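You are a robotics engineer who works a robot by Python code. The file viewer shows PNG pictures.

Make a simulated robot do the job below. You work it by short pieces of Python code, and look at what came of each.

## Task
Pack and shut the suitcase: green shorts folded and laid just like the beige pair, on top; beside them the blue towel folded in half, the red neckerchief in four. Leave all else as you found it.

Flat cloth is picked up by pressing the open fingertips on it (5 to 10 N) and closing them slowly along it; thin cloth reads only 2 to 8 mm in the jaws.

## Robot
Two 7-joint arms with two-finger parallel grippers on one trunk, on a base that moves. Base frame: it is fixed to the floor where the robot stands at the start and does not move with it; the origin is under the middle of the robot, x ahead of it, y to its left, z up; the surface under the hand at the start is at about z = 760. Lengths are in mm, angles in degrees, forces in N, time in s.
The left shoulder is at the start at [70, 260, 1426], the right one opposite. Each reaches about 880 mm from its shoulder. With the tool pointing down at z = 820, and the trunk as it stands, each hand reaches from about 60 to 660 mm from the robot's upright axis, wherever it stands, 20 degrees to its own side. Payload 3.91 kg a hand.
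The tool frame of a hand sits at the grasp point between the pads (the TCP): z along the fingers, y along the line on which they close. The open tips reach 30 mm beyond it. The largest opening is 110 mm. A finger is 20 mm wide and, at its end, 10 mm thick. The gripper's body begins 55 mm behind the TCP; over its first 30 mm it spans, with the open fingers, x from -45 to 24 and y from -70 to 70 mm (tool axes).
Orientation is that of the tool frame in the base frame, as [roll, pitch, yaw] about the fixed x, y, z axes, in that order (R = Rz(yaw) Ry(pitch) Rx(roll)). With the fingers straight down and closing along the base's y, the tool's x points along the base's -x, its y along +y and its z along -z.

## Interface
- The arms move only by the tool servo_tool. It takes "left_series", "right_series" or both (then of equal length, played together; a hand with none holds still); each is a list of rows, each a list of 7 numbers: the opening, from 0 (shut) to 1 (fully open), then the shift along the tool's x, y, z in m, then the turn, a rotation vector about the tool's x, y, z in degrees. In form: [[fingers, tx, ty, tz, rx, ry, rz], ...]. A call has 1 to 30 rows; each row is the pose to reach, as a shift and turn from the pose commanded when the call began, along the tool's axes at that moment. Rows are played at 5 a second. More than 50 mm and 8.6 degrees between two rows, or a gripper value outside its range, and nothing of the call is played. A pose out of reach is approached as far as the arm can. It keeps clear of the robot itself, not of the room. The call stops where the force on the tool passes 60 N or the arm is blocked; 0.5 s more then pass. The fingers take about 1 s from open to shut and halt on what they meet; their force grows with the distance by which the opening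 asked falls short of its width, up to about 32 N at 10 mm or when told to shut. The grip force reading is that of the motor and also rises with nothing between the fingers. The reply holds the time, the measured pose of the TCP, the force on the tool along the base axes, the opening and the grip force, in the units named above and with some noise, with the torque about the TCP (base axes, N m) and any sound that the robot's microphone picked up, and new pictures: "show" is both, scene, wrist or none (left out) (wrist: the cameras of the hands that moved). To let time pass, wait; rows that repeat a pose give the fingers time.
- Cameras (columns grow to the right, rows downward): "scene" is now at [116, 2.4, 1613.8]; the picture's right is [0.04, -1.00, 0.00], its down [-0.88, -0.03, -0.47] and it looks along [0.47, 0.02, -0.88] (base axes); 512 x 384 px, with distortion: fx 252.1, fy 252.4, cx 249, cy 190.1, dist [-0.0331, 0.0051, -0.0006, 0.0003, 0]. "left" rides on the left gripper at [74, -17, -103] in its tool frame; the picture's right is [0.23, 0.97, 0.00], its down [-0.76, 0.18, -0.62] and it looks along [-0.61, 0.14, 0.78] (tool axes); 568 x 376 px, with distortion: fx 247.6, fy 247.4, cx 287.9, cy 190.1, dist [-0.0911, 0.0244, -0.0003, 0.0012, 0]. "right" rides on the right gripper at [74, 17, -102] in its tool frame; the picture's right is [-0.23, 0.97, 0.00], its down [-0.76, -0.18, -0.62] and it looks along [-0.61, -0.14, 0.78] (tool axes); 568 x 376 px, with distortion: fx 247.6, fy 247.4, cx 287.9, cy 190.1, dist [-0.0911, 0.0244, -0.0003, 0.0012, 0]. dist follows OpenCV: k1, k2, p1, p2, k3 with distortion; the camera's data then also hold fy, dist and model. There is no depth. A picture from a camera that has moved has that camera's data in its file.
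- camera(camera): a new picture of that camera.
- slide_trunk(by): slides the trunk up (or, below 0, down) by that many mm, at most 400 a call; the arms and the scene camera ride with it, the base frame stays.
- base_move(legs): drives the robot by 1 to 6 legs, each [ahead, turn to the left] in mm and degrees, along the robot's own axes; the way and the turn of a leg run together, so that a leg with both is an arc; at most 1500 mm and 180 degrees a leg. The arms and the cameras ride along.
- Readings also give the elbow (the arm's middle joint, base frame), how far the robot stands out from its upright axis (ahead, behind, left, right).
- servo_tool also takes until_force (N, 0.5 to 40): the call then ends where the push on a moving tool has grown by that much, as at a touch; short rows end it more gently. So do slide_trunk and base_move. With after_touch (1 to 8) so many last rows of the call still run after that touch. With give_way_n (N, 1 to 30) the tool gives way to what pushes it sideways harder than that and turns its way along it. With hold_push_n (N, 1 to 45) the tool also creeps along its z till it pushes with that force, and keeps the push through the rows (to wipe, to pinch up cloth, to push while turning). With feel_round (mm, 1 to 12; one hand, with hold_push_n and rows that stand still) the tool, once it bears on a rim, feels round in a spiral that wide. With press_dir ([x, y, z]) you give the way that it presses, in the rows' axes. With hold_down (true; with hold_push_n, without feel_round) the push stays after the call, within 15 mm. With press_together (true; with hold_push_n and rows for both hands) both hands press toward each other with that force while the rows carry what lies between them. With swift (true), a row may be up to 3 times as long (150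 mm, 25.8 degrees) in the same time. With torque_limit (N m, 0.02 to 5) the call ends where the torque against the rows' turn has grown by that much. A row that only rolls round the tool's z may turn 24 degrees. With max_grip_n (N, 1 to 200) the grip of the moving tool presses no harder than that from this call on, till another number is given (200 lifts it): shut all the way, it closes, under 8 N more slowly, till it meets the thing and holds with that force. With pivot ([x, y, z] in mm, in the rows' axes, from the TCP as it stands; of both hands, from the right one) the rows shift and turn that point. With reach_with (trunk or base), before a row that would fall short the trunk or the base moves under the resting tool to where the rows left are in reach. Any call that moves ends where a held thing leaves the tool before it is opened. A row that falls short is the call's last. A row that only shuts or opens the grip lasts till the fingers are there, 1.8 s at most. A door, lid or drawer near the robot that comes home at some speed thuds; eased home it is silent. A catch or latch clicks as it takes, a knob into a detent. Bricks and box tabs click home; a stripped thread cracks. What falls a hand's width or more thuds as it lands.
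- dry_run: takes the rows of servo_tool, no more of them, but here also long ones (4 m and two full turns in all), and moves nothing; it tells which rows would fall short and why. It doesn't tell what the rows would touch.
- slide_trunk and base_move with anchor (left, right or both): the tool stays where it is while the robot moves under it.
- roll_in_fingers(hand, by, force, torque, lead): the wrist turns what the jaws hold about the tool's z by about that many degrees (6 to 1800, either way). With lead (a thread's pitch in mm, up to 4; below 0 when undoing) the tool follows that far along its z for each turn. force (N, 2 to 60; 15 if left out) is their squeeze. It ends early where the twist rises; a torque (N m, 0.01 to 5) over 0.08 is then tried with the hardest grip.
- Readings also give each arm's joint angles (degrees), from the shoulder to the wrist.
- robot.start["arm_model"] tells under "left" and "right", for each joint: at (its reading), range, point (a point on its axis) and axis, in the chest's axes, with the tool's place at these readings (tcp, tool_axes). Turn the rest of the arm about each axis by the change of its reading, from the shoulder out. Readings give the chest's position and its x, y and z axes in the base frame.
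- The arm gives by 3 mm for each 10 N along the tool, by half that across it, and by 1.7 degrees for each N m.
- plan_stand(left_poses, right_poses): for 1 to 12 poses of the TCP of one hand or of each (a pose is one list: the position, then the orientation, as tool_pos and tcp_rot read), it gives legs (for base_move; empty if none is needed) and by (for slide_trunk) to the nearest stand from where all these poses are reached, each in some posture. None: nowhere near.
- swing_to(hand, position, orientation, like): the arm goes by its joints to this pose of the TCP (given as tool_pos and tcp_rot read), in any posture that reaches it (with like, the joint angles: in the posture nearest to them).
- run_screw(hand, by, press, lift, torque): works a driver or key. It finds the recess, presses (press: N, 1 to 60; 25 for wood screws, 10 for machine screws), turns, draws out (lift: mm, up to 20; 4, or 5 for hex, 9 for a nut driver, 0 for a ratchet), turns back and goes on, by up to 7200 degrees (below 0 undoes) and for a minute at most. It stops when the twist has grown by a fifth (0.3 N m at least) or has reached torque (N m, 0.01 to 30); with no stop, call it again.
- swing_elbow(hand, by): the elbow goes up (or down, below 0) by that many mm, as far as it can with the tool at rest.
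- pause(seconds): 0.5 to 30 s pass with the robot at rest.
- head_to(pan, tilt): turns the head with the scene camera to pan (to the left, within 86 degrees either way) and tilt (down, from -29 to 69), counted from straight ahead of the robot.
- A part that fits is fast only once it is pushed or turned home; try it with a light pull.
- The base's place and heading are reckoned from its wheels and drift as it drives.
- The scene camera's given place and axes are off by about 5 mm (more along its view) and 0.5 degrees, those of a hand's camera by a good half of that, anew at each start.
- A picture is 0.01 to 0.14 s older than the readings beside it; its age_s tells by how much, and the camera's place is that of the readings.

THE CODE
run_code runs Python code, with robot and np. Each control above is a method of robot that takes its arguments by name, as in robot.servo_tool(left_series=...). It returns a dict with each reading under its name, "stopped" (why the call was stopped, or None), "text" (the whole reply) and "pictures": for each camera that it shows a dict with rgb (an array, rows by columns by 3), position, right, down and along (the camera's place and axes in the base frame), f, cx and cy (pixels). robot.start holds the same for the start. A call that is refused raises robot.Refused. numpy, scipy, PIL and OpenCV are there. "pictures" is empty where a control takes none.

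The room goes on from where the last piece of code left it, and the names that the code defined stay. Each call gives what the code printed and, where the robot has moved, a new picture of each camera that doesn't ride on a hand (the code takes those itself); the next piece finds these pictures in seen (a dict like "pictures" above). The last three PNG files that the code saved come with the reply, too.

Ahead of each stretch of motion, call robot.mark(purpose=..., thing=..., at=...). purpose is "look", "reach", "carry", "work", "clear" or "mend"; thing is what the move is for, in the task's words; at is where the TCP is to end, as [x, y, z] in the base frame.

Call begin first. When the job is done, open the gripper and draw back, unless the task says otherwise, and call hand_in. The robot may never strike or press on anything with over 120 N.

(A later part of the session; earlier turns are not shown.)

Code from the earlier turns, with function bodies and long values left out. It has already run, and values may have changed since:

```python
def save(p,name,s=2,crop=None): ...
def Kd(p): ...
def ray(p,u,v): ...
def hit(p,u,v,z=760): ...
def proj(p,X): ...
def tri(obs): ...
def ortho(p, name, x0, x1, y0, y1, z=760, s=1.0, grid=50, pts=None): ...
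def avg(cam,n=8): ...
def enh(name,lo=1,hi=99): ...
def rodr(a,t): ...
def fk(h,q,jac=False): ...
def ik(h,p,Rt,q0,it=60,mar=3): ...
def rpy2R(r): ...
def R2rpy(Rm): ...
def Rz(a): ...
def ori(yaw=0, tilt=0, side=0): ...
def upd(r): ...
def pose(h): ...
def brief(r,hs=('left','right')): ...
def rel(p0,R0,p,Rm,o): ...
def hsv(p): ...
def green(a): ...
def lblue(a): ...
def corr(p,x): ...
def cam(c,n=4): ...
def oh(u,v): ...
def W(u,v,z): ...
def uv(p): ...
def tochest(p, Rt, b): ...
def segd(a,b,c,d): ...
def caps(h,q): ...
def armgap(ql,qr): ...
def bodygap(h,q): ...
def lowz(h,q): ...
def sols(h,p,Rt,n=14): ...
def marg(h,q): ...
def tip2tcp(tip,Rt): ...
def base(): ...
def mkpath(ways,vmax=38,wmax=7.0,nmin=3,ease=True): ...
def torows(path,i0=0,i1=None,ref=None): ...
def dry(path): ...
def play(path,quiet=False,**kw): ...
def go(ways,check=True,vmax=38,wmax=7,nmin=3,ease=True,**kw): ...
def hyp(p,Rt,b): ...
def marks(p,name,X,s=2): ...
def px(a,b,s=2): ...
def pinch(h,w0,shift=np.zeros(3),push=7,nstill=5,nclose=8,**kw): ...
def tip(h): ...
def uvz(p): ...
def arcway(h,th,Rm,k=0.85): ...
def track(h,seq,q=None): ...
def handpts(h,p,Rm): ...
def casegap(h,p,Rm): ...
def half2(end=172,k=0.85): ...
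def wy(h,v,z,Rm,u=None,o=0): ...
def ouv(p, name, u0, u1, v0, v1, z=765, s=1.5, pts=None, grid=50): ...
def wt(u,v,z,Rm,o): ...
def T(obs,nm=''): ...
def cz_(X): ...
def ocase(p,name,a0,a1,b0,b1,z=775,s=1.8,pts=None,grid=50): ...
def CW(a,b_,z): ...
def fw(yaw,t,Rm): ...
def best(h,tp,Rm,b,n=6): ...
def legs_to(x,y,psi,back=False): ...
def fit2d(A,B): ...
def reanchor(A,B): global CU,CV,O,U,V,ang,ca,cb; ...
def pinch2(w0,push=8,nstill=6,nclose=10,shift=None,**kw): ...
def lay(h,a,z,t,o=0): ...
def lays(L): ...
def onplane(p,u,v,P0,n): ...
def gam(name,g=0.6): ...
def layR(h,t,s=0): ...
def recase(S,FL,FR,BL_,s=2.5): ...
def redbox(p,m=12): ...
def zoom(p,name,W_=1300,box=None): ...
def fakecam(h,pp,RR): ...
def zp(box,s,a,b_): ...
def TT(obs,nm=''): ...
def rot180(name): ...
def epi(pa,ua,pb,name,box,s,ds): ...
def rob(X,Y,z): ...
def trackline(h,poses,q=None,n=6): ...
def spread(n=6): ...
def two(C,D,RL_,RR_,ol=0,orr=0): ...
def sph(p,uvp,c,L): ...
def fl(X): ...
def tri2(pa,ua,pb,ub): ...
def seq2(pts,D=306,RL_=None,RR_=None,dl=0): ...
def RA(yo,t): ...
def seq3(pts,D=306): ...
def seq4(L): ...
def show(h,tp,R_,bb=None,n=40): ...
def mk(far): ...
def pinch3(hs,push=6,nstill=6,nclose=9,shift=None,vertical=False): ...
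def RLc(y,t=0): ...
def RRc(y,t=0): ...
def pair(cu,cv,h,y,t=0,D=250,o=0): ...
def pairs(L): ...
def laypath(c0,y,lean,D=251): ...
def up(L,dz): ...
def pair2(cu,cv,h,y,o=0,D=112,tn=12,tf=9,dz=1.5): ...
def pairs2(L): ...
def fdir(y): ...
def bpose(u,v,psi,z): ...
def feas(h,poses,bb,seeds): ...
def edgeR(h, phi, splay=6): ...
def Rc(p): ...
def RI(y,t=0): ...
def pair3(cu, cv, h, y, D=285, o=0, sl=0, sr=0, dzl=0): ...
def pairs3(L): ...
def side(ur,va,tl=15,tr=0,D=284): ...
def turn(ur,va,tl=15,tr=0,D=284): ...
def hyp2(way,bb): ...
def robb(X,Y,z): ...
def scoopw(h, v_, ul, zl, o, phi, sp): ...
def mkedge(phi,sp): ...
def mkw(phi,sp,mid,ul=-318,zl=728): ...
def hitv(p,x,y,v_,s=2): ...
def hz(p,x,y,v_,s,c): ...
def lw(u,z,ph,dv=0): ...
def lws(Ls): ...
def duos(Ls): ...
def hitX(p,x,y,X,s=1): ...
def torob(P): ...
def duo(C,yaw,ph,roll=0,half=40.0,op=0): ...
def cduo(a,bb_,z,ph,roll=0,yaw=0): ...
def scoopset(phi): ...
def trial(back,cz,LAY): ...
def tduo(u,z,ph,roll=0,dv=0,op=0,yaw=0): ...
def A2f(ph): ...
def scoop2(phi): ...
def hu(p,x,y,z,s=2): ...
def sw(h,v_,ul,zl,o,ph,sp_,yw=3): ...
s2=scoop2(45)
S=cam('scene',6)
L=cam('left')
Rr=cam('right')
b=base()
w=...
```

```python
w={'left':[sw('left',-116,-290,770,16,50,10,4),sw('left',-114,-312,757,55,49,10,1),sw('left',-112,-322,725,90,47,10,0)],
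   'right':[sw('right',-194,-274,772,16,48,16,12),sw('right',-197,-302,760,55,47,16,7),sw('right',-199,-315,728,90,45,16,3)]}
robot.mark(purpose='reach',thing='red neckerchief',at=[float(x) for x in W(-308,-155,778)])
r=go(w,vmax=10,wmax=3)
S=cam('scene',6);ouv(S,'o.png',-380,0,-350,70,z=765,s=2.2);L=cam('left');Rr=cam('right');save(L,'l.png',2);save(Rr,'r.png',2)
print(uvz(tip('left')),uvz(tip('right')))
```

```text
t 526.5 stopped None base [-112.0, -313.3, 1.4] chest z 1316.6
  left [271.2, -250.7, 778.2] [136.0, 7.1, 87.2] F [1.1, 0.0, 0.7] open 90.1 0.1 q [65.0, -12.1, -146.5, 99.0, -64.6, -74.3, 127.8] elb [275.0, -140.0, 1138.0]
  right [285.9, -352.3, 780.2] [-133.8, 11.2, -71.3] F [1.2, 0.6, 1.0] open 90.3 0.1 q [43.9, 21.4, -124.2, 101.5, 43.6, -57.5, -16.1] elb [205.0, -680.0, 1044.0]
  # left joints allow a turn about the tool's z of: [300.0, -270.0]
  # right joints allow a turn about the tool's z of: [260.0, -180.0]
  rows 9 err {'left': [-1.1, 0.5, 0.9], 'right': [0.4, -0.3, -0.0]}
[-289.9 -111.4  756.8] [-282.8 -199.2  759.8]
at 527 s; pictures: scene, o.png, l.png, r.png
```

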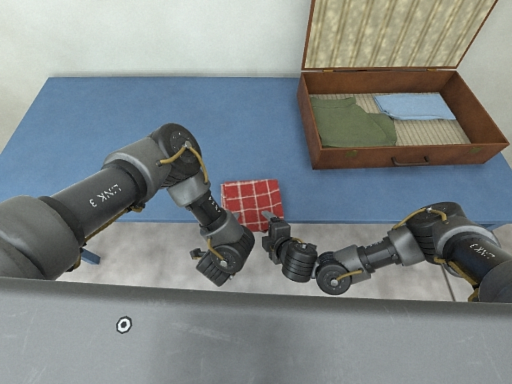

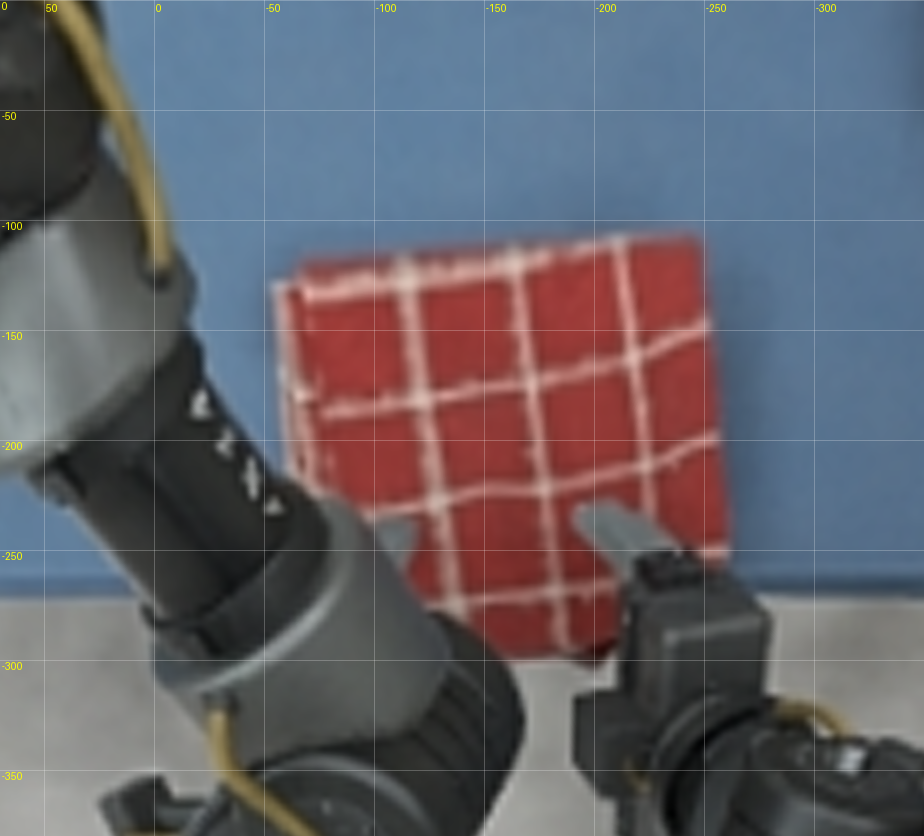

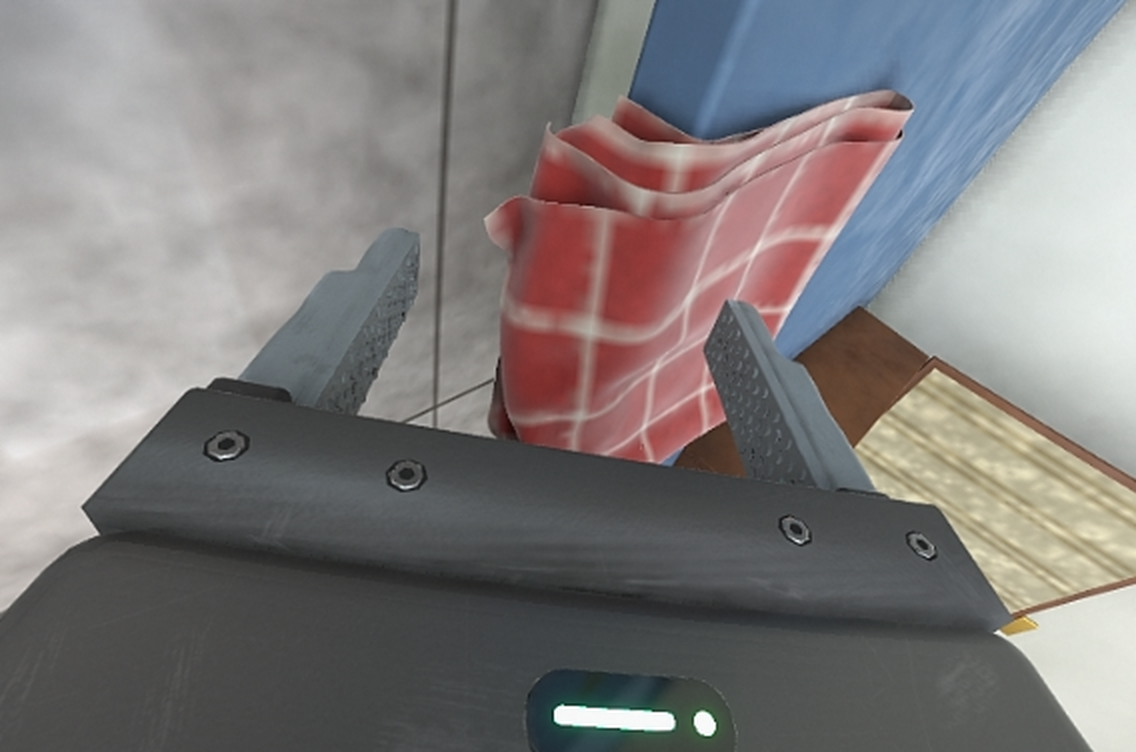

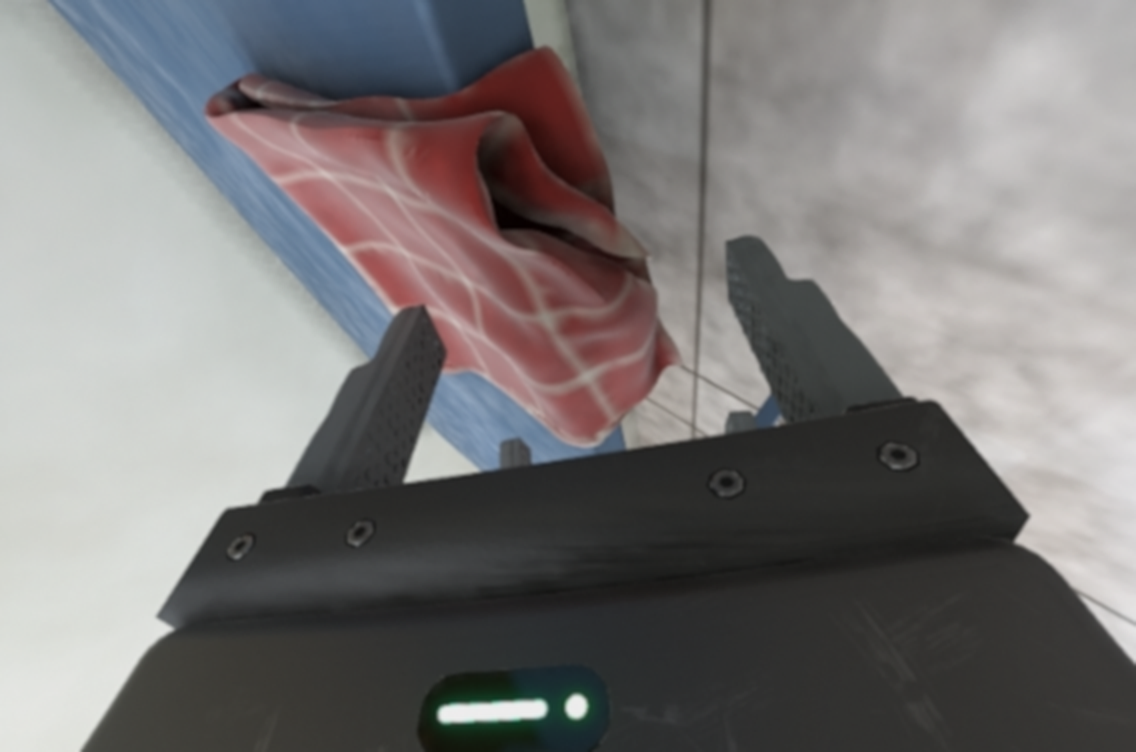

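```python
print('cams',uvz(L['position']),uvz(Rr['position']))
for n_,vs,pts in (('bottom corner',(-60,-66,-72),[(620,98),(612,120),(695,138)]),('2nd',(-66,-75),[(600,115),(680,145)]),('3rd',(-70,-78),[(549,123),(660,192)]),('top edge',(-88,-96),[(484,218),(525,198),(610,208),(680,218)]),('line1',(-134,-142),[(505,310),(597,330),(655,330)]),('line2',(-182,-188),[(510,410),(580,420)])):
    for v_ in vs: print(n_,[hitv(L,*q,v_).tolist() for q in pts])
for n_,vs,pts in (('lower fold',(-258,-264),[(545,47),(460,90)]),('lower end',(-215,),[(608,180),(612,210)]),('lip',(-205,-215),[(648,255)]),('line2',(-182,-188),[(643,280),(545,318)]),('line1',(-134,-142),[(657,335),(582,380)])):
    for v_ in vs: print(n_,[hitv(Rr,*q,v_).tolist() for q in pts])
print(np.round(uvz(tri2(L,px(505,310,2),Rr,px(657,335,2))[0])),np.round(uvz(tri2(L,px(597,330,2),Rr,px(582,380,2))[0])),np.round(uvz(tri2(L,px(510,410,2),Rr,px(643,280,2))[0])),np.round(uvz(tri2(L,px(484,218,2),Rr,px(680,360,2))[0])))
print('edge',hu(L,705,130,760),hu(L,745,20,760),hu(Rr,445,80,760),hu(Rr,418,10,760))
save(L,'l.png',6,crop=(220,30,400,240));save(Rr,'r.png',5,crop=(180,10,380,240))
```

```text
cams [-382.3  -18.   830.8] [-363.9 -311.2  821.9]
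bottom corner [[-275.1, -60.0, 741.3], [-288.7, -60.0, 752.1], [-271.8, -60.0, 764.9]]
bottom corner [[-259.8, -66.0, 728.5], [-275.3, -66.0, 740.8], [-256.0, -66.0, 755.5]]
bottom corner [[-244.5, -72.0, 715.7], [-261.9, -72.0, 729.6], [-240.2, -72.0, 746.1]]
2nd [[-276.7, -66.0, 737.4], [-265.5, -66.0, 757.6]]
2nd [[-256.9, -75.0, 719.9], [-243.6, -75.0, 743.9]]
3rd [[-288.5, -70.0, 730.9], [-284.9, -70.0, 769.2]]
3rd [[-274.0, -78.0, 715.6], [-269.9, -78.0, 759.7]]
top edge [[-313.4, -88.0, 740.1], [-296.9, -88.0, 735.9], [-275.7, -88.0, 749.2], [-257.1, -88.0, 761.5]]
top edge [[-305.5, -96.0, 729.8], [-287.2, -96.0, 725.1], [-263.5, -96.0, 739.8], [-242.8, -96.0, 753.6]]
line1 [[-294.3, -134.0, 732.1], [-271.1, -134.0, 755.9], [-250.7, -134.0, 766.7]]
line1 [[-288.2, -142.0, 725.3], [-263.4, -142.0, 750.7], [-241.6, -142.0, 762.3]]
line2 [[-292.3, -182.0, 742.4], [-270.2, -182.0, 762.2]]
line2 [[-289.1, -188.0, 739.1], [-266.1, -188.0, 759.7]]
lower fold [[-259.3, -258.0, 729.9], [-253.3, -258.0, 754.6]]
lower fold [[-271.1, -264.0, 740.3], [-265.8, -264.0, 762.2]]
lower end [[-266.7, -215.0, 722.1], [-277.3, -215.0, 733.2]]
lip [[-291.3, -205.0, 735.2]]
lip [[-298.2, -215.0, 743.3]]
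line2 [[-281.6, -182.0, 727.5], [-263.3, -182.0, 759.9]]
line2 [[-285.5, -188.0, 731.9], [-268.0, -188.0, 762.8]]
line1 [[-276.6, -134.0, 716.0], [-264.2, -134.0, 753.5]]
line1 [[-280.5, -142.0, 720.8], [-268.7, -142.0, 756.6]]
[-284. -146.  722.] [-267. -138.  754.] [-288. -192.  736.] [-286. -114.  708.]
edge [-260.2, -61.3, 760.0] [-262.0, -35.2, 760.0] [-257.5, -263.8, 760.0] [-257.3, -278.4, 760.0]
at 527 s; pictures: l.png, r.png
```

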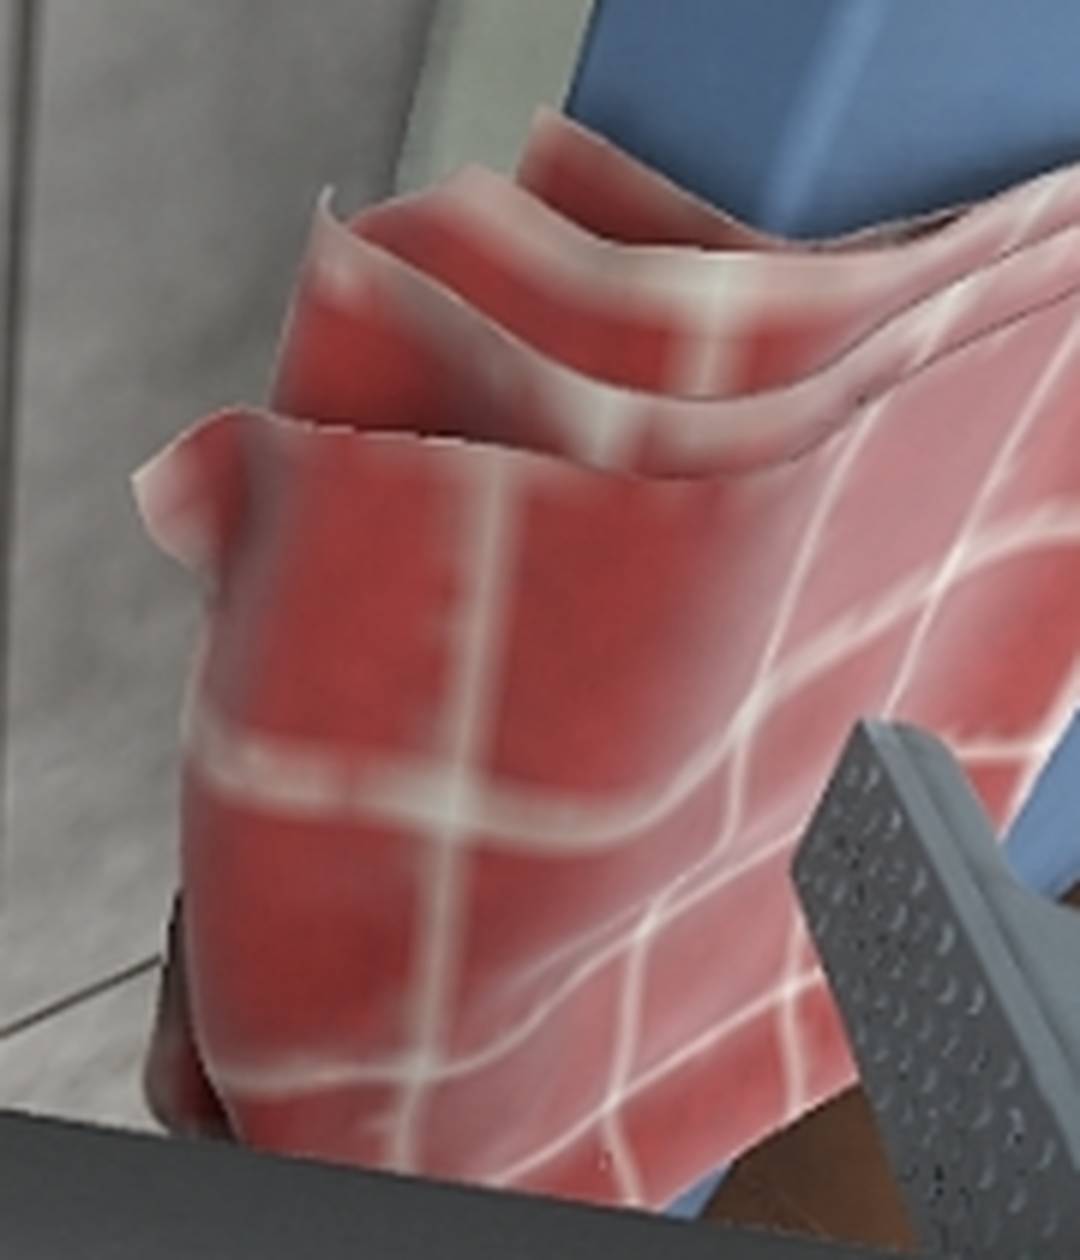

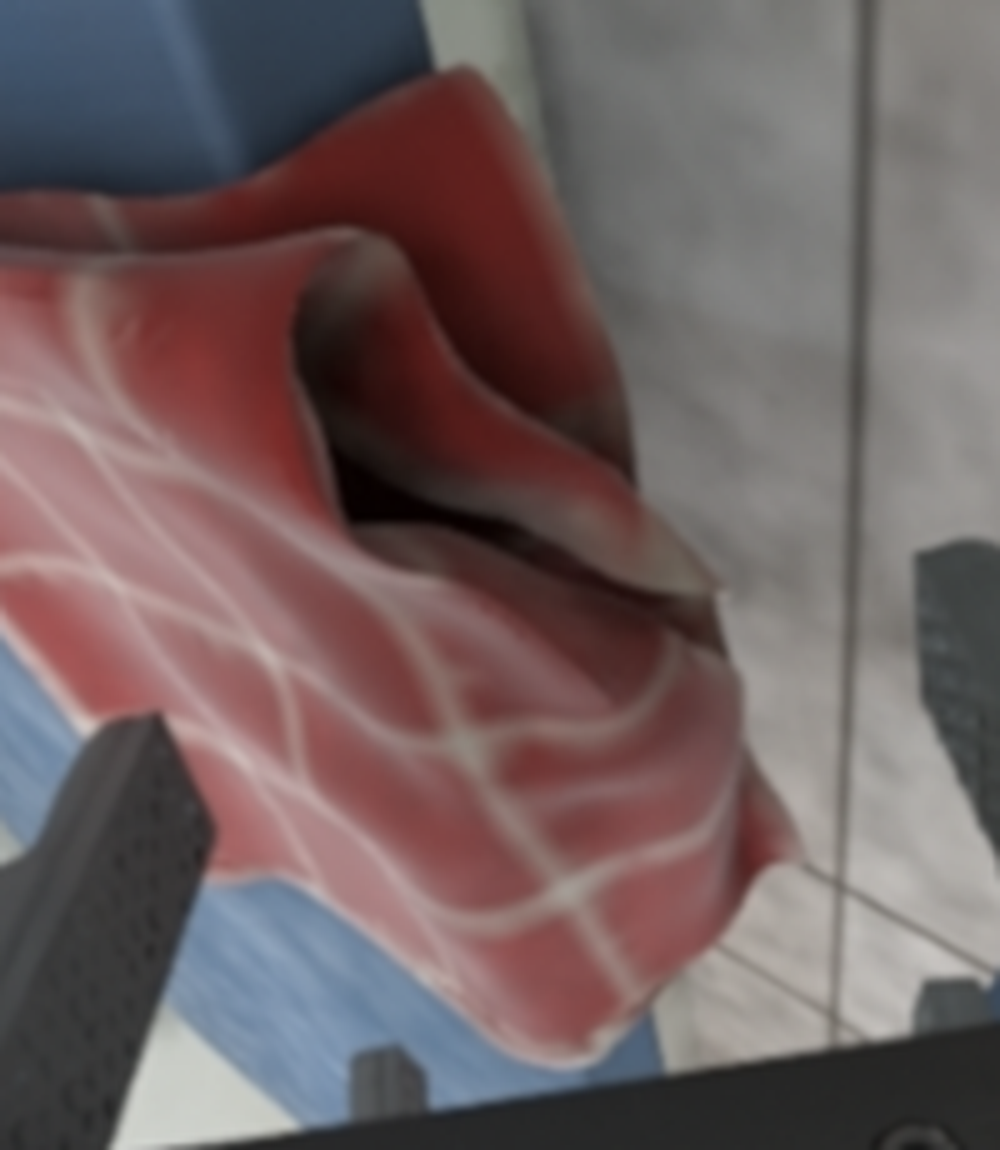

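```python
AL=[(-295,701,106),(-258,700,108),(-256,720,92),(-264,737,68),(-266,749,50)]
AR=[(-292,712,95),(-261,711,98),(-257,722,88),(-263,738,66),(-264,750,48)]
w={'left':[sw('left',-117,*q,46,10,0) for q in AL],'right':[sw('right',-197,*q,45,16,3) for q in AR]}
wf={'left':w['left']+[sw('left',-117,-263,762,25,46,10,0),sw('left',-117,-258,773,0,46,10,0),wt(-200,-117,900,edgeR('left',65,10),0)],'right':w['right']+[sw('right',-197,-260,763,25,45,16,3),sw('right',-197,-253,773,0,45,16,3),wt(-200,-197,900,edgeR('right',65,16),0)]}
print(dry(mkpath(wf,20))[:200])
robot.mark(purpose='reach',thing='red neckerchief',at=[float(x) for x in W(-276,-157,794)])
r=go(w,vmax=11)
L=cam('left');Rr=cam('right');save(L,'l.png',6,crop=(220,30,400,240));save(Rr,'r.png',5,crop=(180,10,380,240))
print(uvz(tip('left')),uvz(tip('right')))
```

```text
every row is in reach
t 529.9 stopped None base [-111.9, -313.3, 1.4] chest z 1317.1
  left [313.5, -253.4, 786.9] [135.4, 7.1, 87.2] F [1.3, -0.1, 0.8] open 50.0 0.1 q [65.9, 2.3, -137.6, 99.5, -26.3, -75.1, 77.5] elb [288.0, -49.0, 1142.0]
  right [320.8, -347.5, 787.2] [-133.9, 11.6, -71.7] F [0.6, 0.6, 1.2] open 47.9 0.0 q [46.0, 22.3, -118.6, 99.5, 31.2, -56.0, -8.1] elb [216.0, -684.0, 1056.0]
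  # left joints allow a turn about the tool's z of: [280.0, -270.0]
  # right joints allow a turn about the tool's z of: [260.0, -190.0]
  rows 14 err {'left': [0.2, -0.1, -0.7], 'right': [-0.6, 0.0, -0.2]}
[-247.7 -117.   765.7] [-247.7 -196.9  766.8]
at 530 s; pictures: scene, l.png, r.png
```

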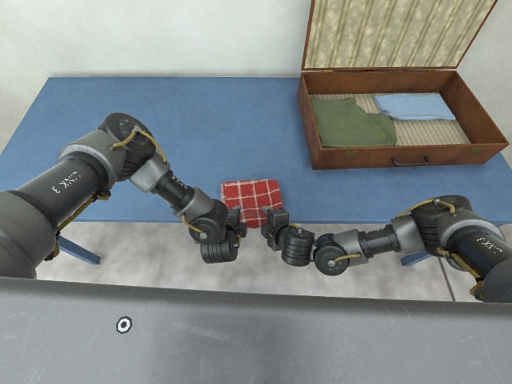

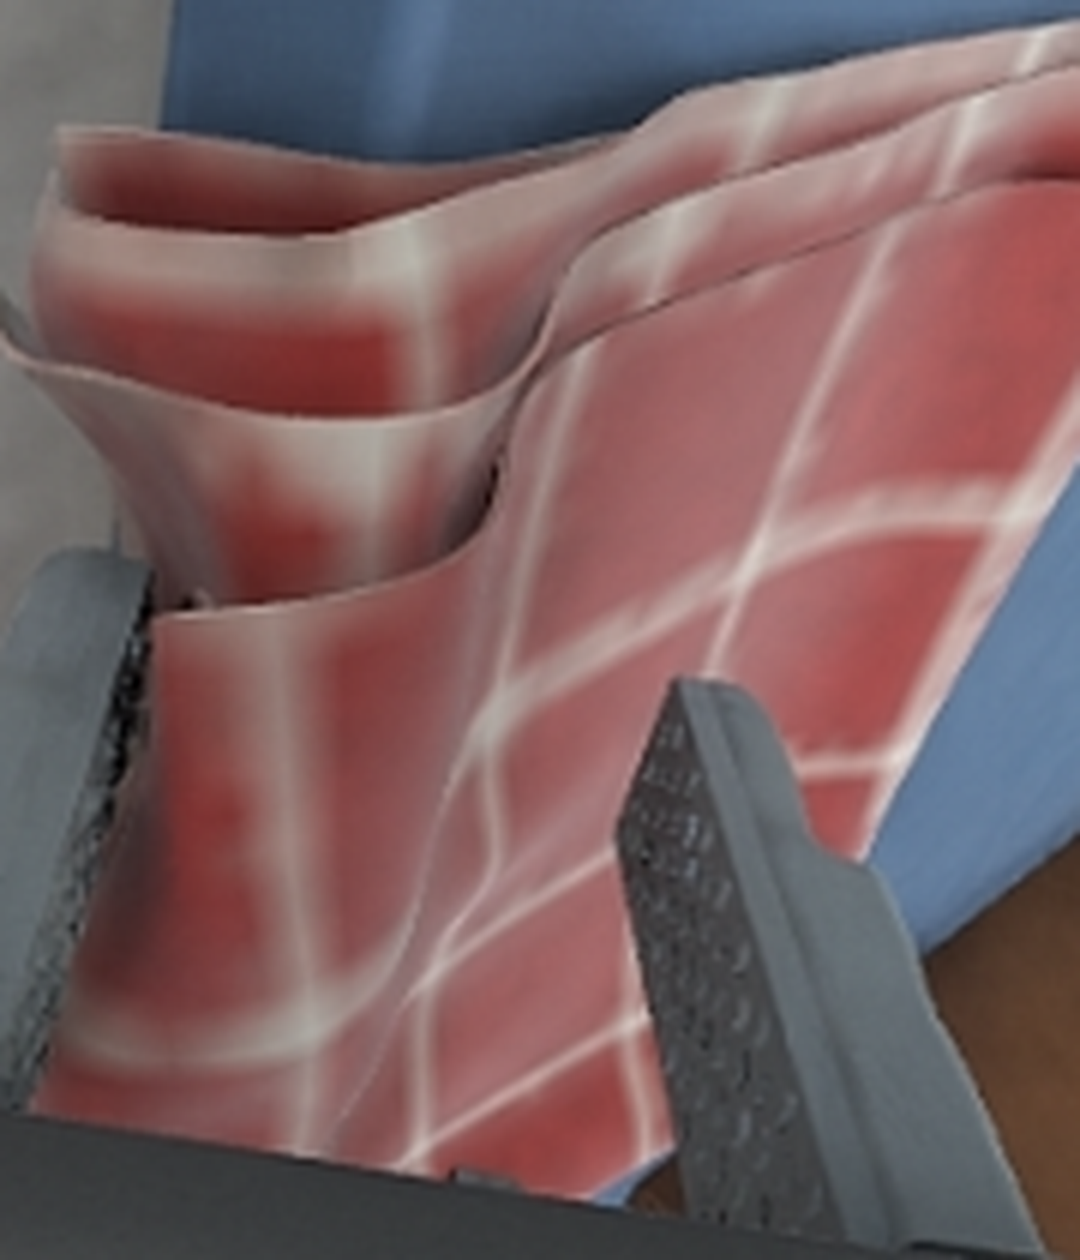

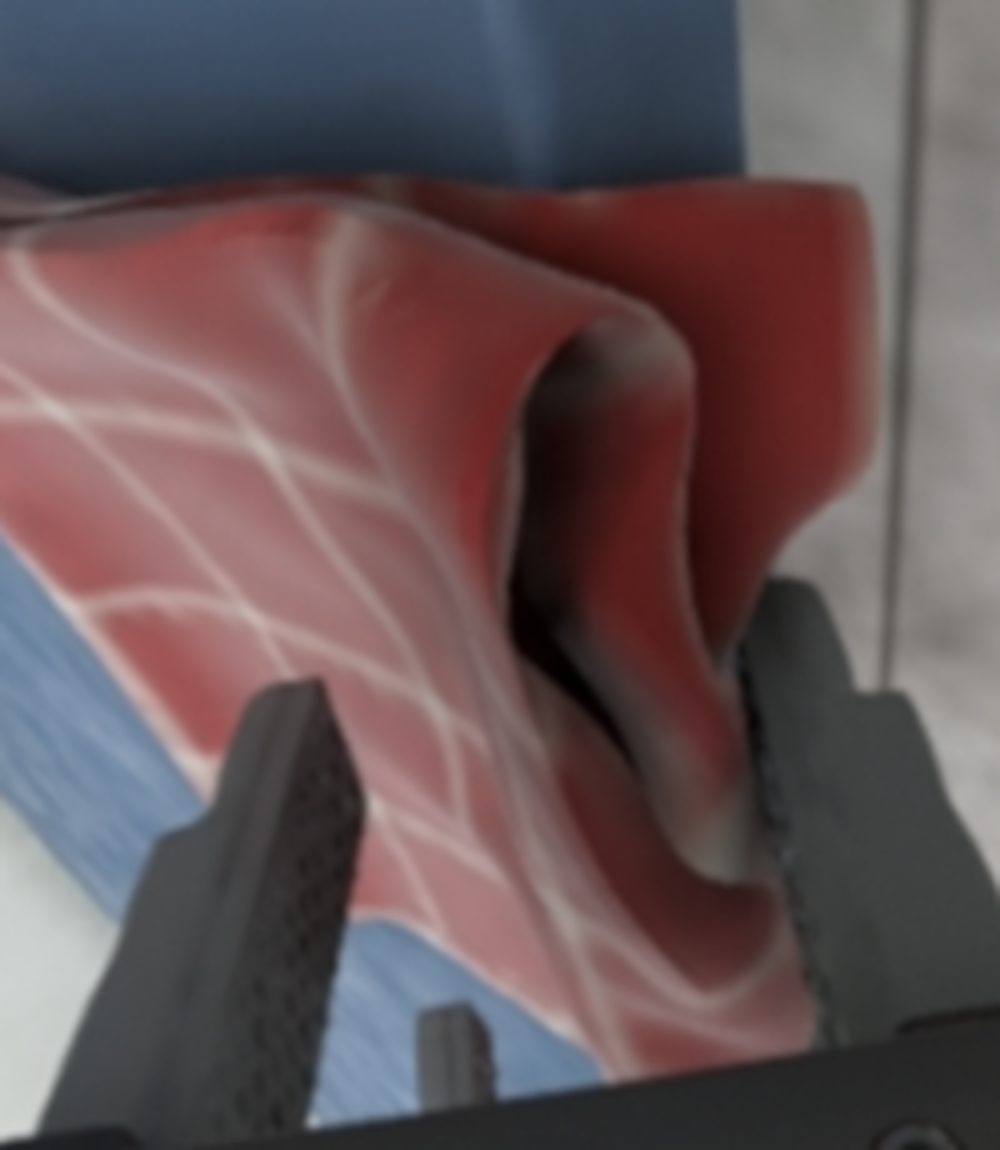

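```python
w={'left':[sw('left',-117,*q,46,10,0) for q in [(-271,758,35),(-269,766,16),(-263,774,0)]],'right':[sw('right',-197,*q,45,16,3) for q in [(-266,759,33),(-263,767,15),(-257,774,0)]]}
p=mkpath(w,5,7,4,False)
for h in p: p[h]+= [p[h][-1]]*2
print(dry(p));r=play(p)
L=cam('left');Rr=cam('right');save(L,'l.png',6,crop=(220,30,400,240));save(Rr,'r.png',5,crop=(180,10,380,240))
print(uvz(tip('left')),uvz(tip('right')))
```

```text
every row is in reach
t 531.5 stopped None base [-112.0, -313.3, 1.4] chest z 1317.1
  left [297.6, -255.3, 795.7] [135.8, 7.1, 86.9] F [0.3, -0.9, 0.9] open 3.2 32.5 q [64.3, 4.2, -134.1, 102.8, -29.0, -78.3, 76.2] elb [283.0, -37.0, 1133.0]
  right [311.1, -348.2, 793.9] [-133.7, 11.0, -71.5] F [1.1, 1.9, 0.9] open 3.1 32.3 q [46.0, 22.2, -120.2, 101.8, 35.2, -58.0, -11.4] elb [216.0, -684.0, 1056.0]
  # left joints allow a turn about the tool's z of: [290.0, -270.0]
  # right joints allow a turn about the tool's z of: [260.0, -190.0]
  rows 6 err {'left': [-0.7, -0.9, 0.4], 'right': [-0.4, 0.0, -0.5]}
[-263.9 -117.9  774.4] [-257.3 -197.   773.6]
at 532 s; pictures: scene, l.png, r.png
```

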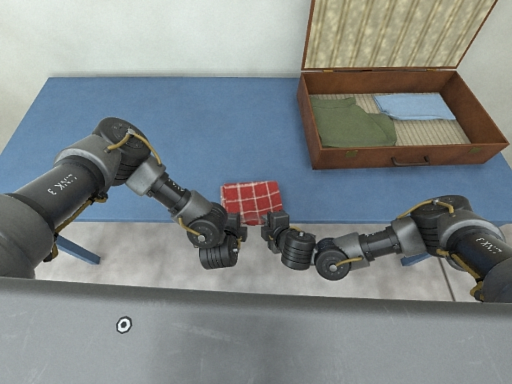

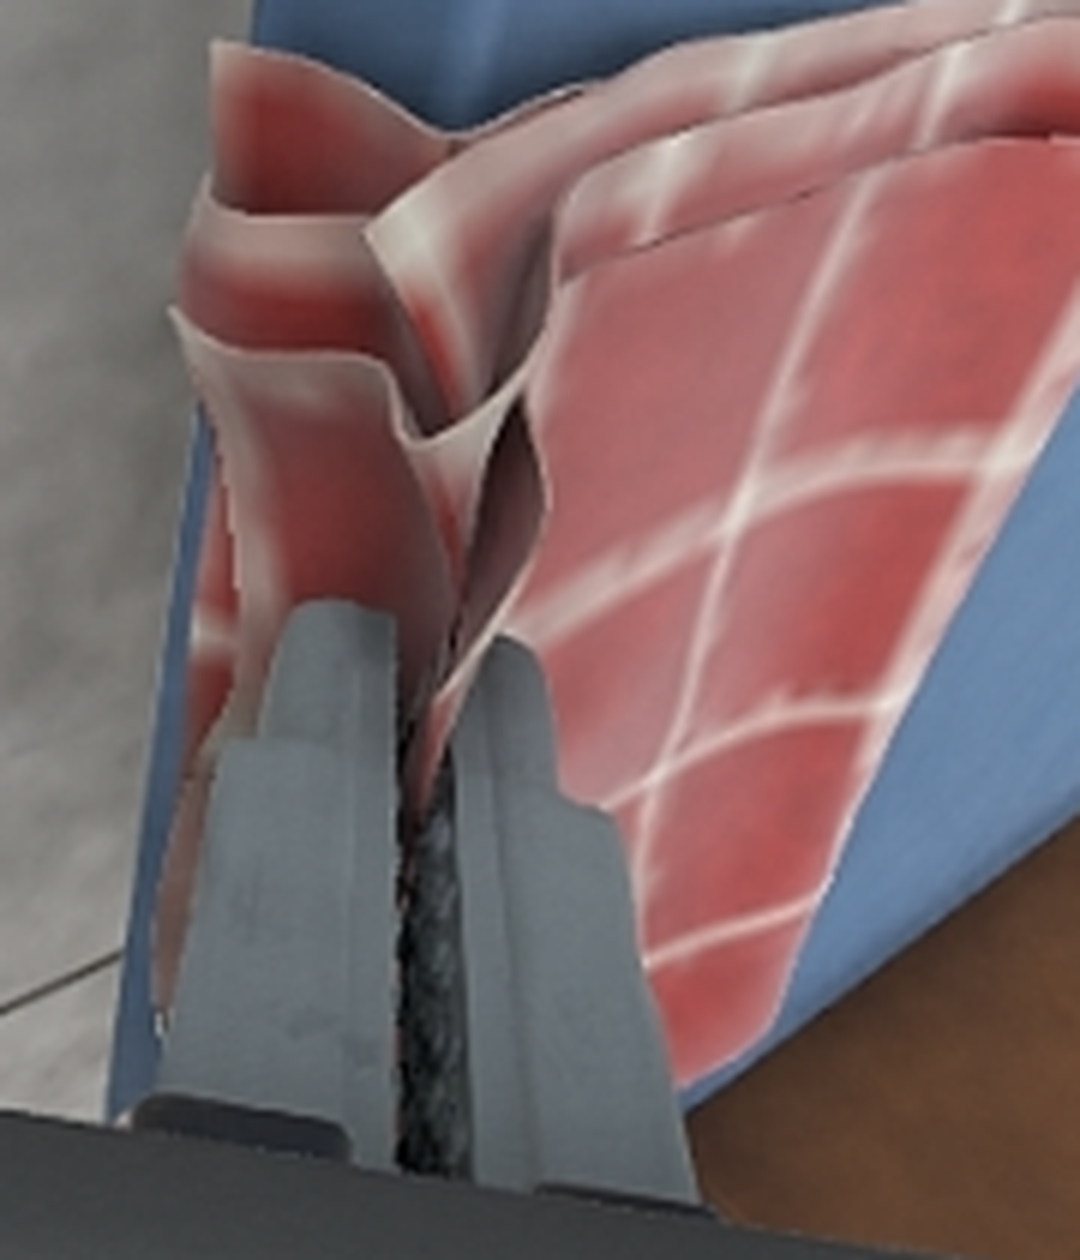

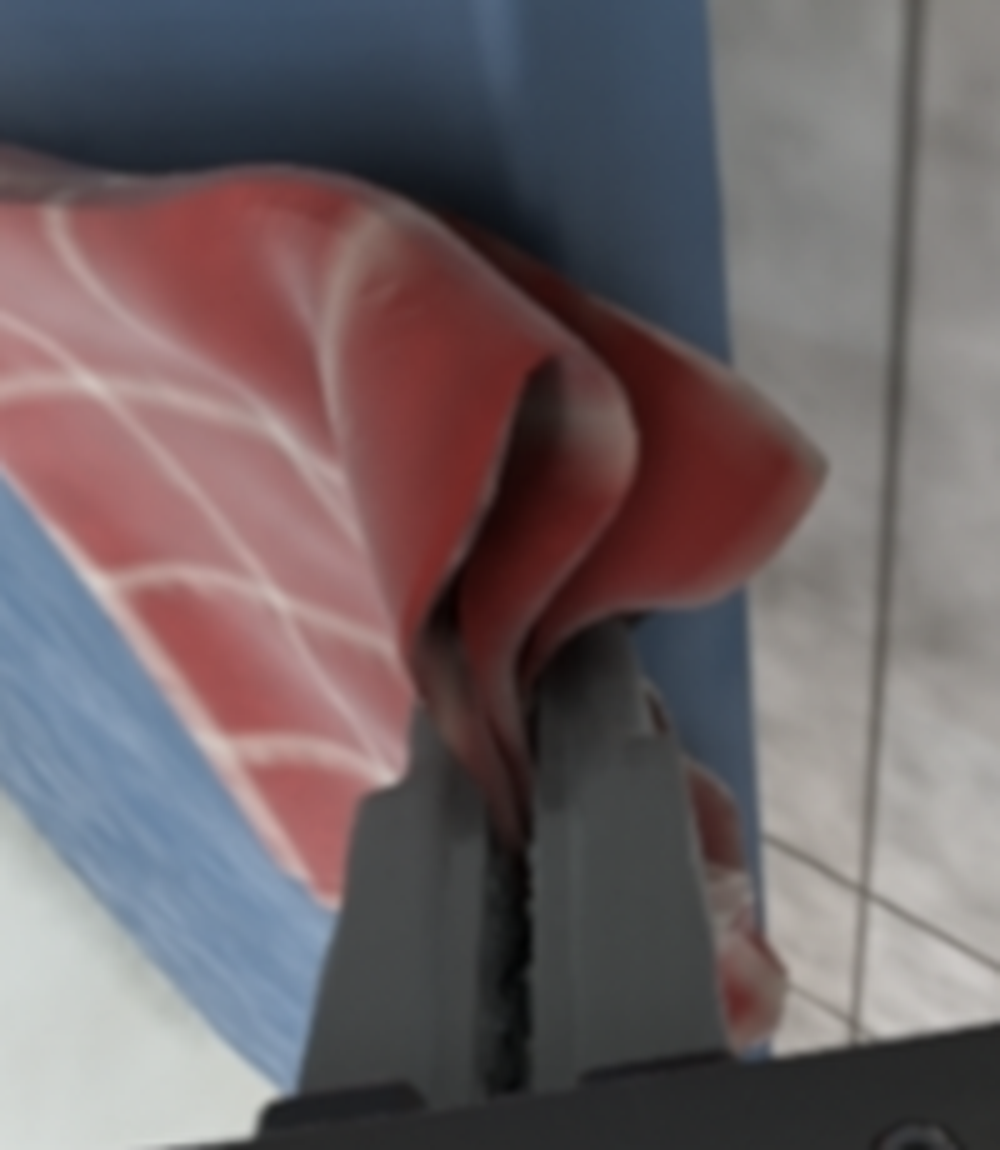

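```python
robot.mark(purpose='mend',thing='red neckerchief',at=[float(x) for x in W(-300,-115,775)])
r=go({'left':[sw('left',-116,-255,783,0,46,10,0),sw('left',-115,-243,780,0,46,10,0)]},vmax=7)
L0=cam('left')
r=go({'left':[sw('left',-115,-256,773,20,46,10,0),sw('left',-115,-285,762,48,46,10,0),sw('left',-115,-305,735,80,46,10,0)]},vmax=10)
L=cam('left');save(L0,'l0.png',4,crop=(220,30,470,240));save(L,'l.png',4,crop=(220,30,470,240))
S=cam('scene',6);ouv(S,'o.png',-340,-60,-320,0,z=765,s=3)
print(uvz(tip('left')),uvz(tip('right')))
```

```text
t 532.8 stopped None base [-112.0, -313.3, 1.4] chest z 1317.1
  left [316.5, -252.7, 802.1] [135.6, 7.6, 86.6] F [-2.3, -6.3, 0.8] open 3.1 31.9 q [67.4, 4.0, -136.0, 102.4, -26.6, -75.3, 76.2] elb [292.0, -38.0, 1151.0]
  # left joints allow a turn about the tool's z of: [280.0, -270.0]
  rows 5 err {'left': [-1.6, -1.7, 0.8]}
t 534.3 stopped None base [-112.0, -313.3, 1.4] chest z 1317.1
  left [287.3, -251.2, 783.0] [135.4, 6.7, 87.5] F [1.2, 0.3, 0.4] open 80.4 0.1 q [62.8, 3.3, -136.4, 101.6, -26.9, -79.7, 76.4] elb [278.0, -43.0, 1124.0]
  # left joints allow a turn about the tool's z of: [290.0, -270.0]
  rows 5 err {'left': [2.3, 2.1, -1.0]}
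[-273.6 -112.7  761.8] [-256.9 -197.1  774. ]
at 534 s; pictures: scene, l0.png, l.png, o.png
```

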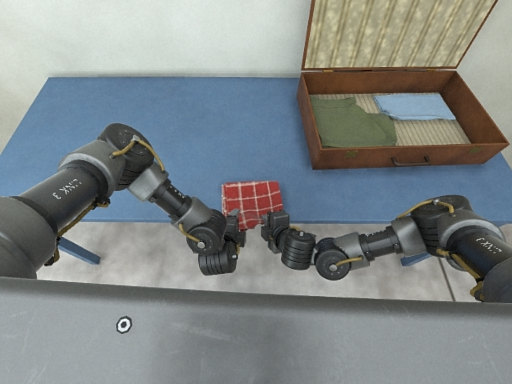

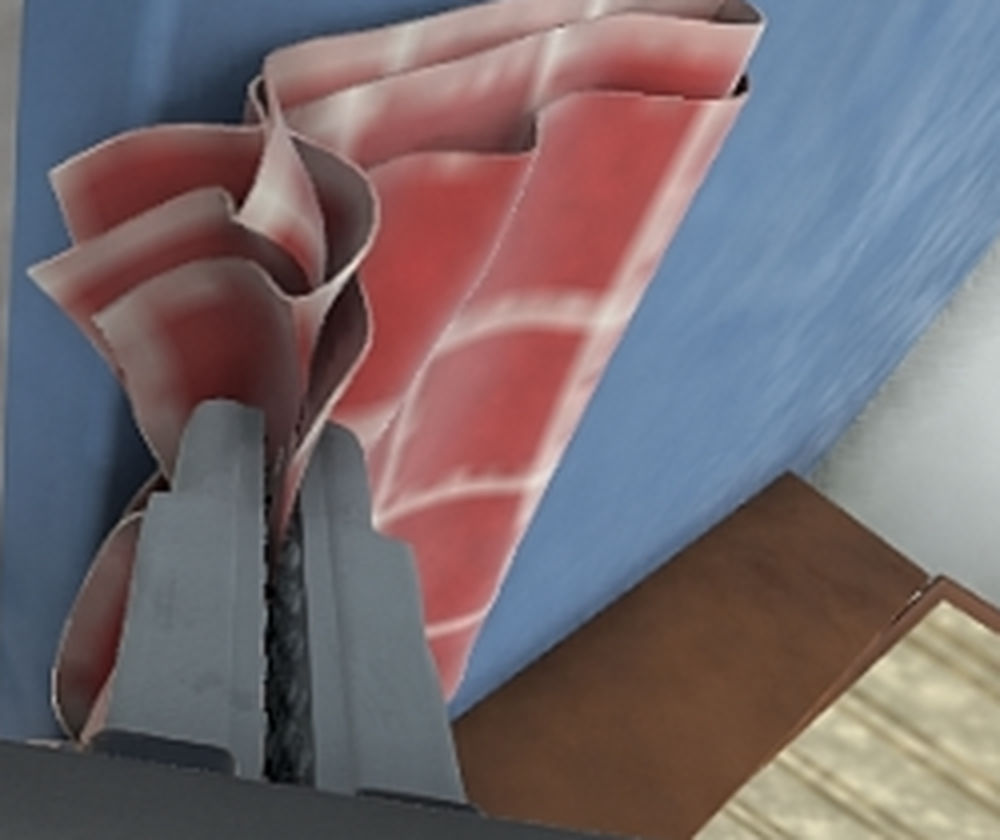

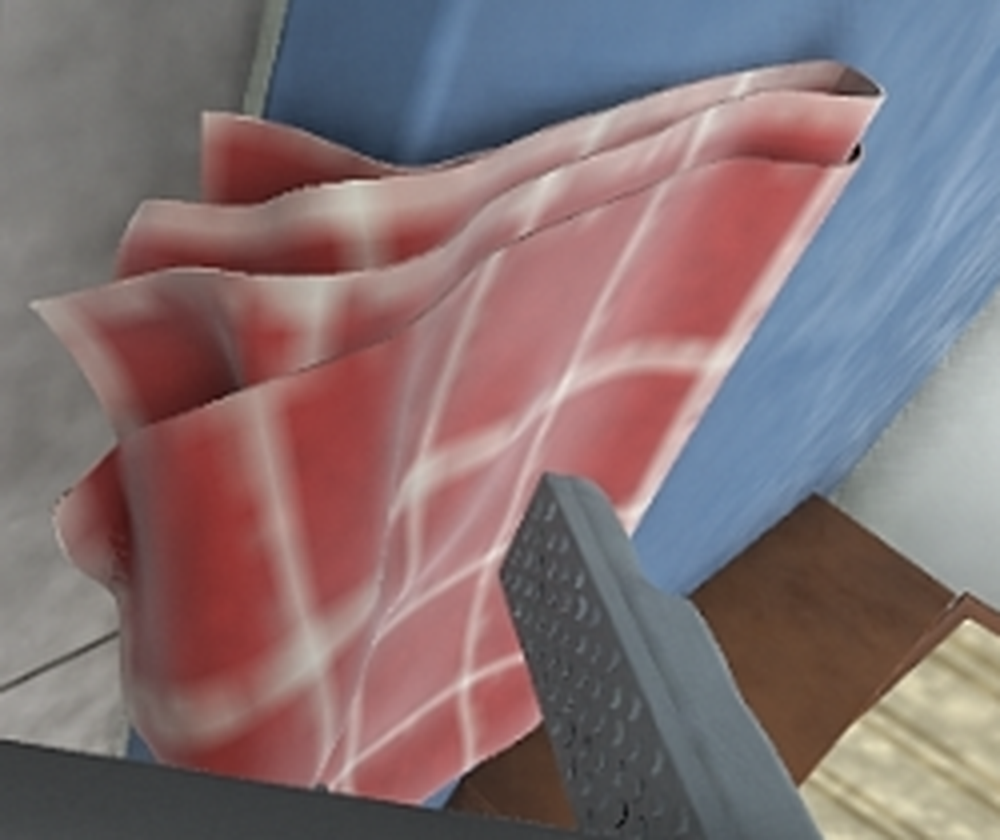

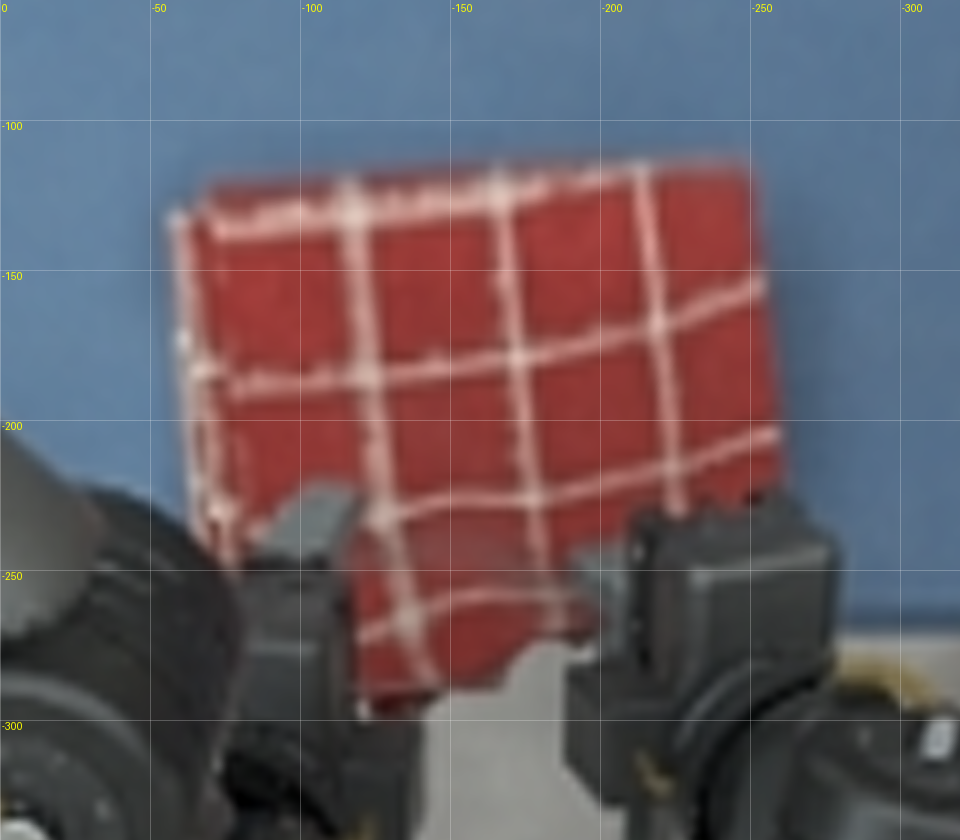

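```python
c=(220,30)
for n_,vs,pts in (('1 corner',(-62,-66,-70),[(205,113),(400,168)]),('2',(-70,-78,-86),[(145,202),(360,183)]),('3',(-76,-84,-92),[(32,303),(200,270),(325,280)]),('4',(-96,-104,-112),[(55,505),(125,440),(255,388),(400,335)]),('line1',(-134,-142),[(135,705),(315,660),(385,590)])):
    for v_ in vs: print(n_,[hz(L,*q,v_,4,c).tolist() for q in pts])
Rr=cam('right');save(Rr,'r.png',2);save(L,'l.png',2);save(S,'s.png',10,crop=(205,170,305,255))
```

```text
1 corner [[-288.7, -62.0, 750.6], [-274.0, -62.0, 767.9]]
1 corner [[-281.2, -66.0, 742.5], [-265.0, -66.0, 761.4]]
1 corner [[-273.6, -70.0, 734.4], [-256.1, -70.0, 755.0]]
2 [[-297.6, -70.0, 753.2], [-266.1, -70.0, 756.9]]
2 [[-286.4, -78.0, 740.0], [-249.8, -78.0, 744.3]]
2 [[-275.1, -86.0, 726.8], [-233.5, -86.0, 731.7]]
3 [[-314.9, -76.0, 758.0], [-293.2, -76.0, 759.1], [-279.5, -76.0, 766.3]]
3 [[-307.3, -84.0, 747.0], [-282.5, -84.0, 748.2], [-266.8, -84.0, 756.4]]
3 [[-299.8, -92.0, 735.9], [-271.8, -92.0, 737.3], [-254.2, -92.0, 746.5]]
4 [[-316.5, -96.0, 767.1], [-302.4, -96.0, 761.2], [-279.4, -96.0, 759.8], [-247.7, -96.0, 758.7]]
4 [[-311.1, -104.0, 759.9], [-295.5, -104.0, 753.3], [-270.1, -104.0, 751.8], [-235.0, -104.0, 750.6]]
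4 [[-305.7, -112.0, 752.7], [-288.6, -112.0, 745.5], [-260.8, -112.0, 743.9], [-222.4, -112.0, 742.5]]
line1 [[-304.6, -134.0, 773.9], [-275.3, -134.0, 782.0], [-253.4, -134.0, 777.1]]
line1 [[-300.2, -142.0, 769.6], [-268.8, -142.0, 778.2], [-245.3, -142.0, 773.0]]
at 534 s; pictures: r.png, l.png, s.png
```

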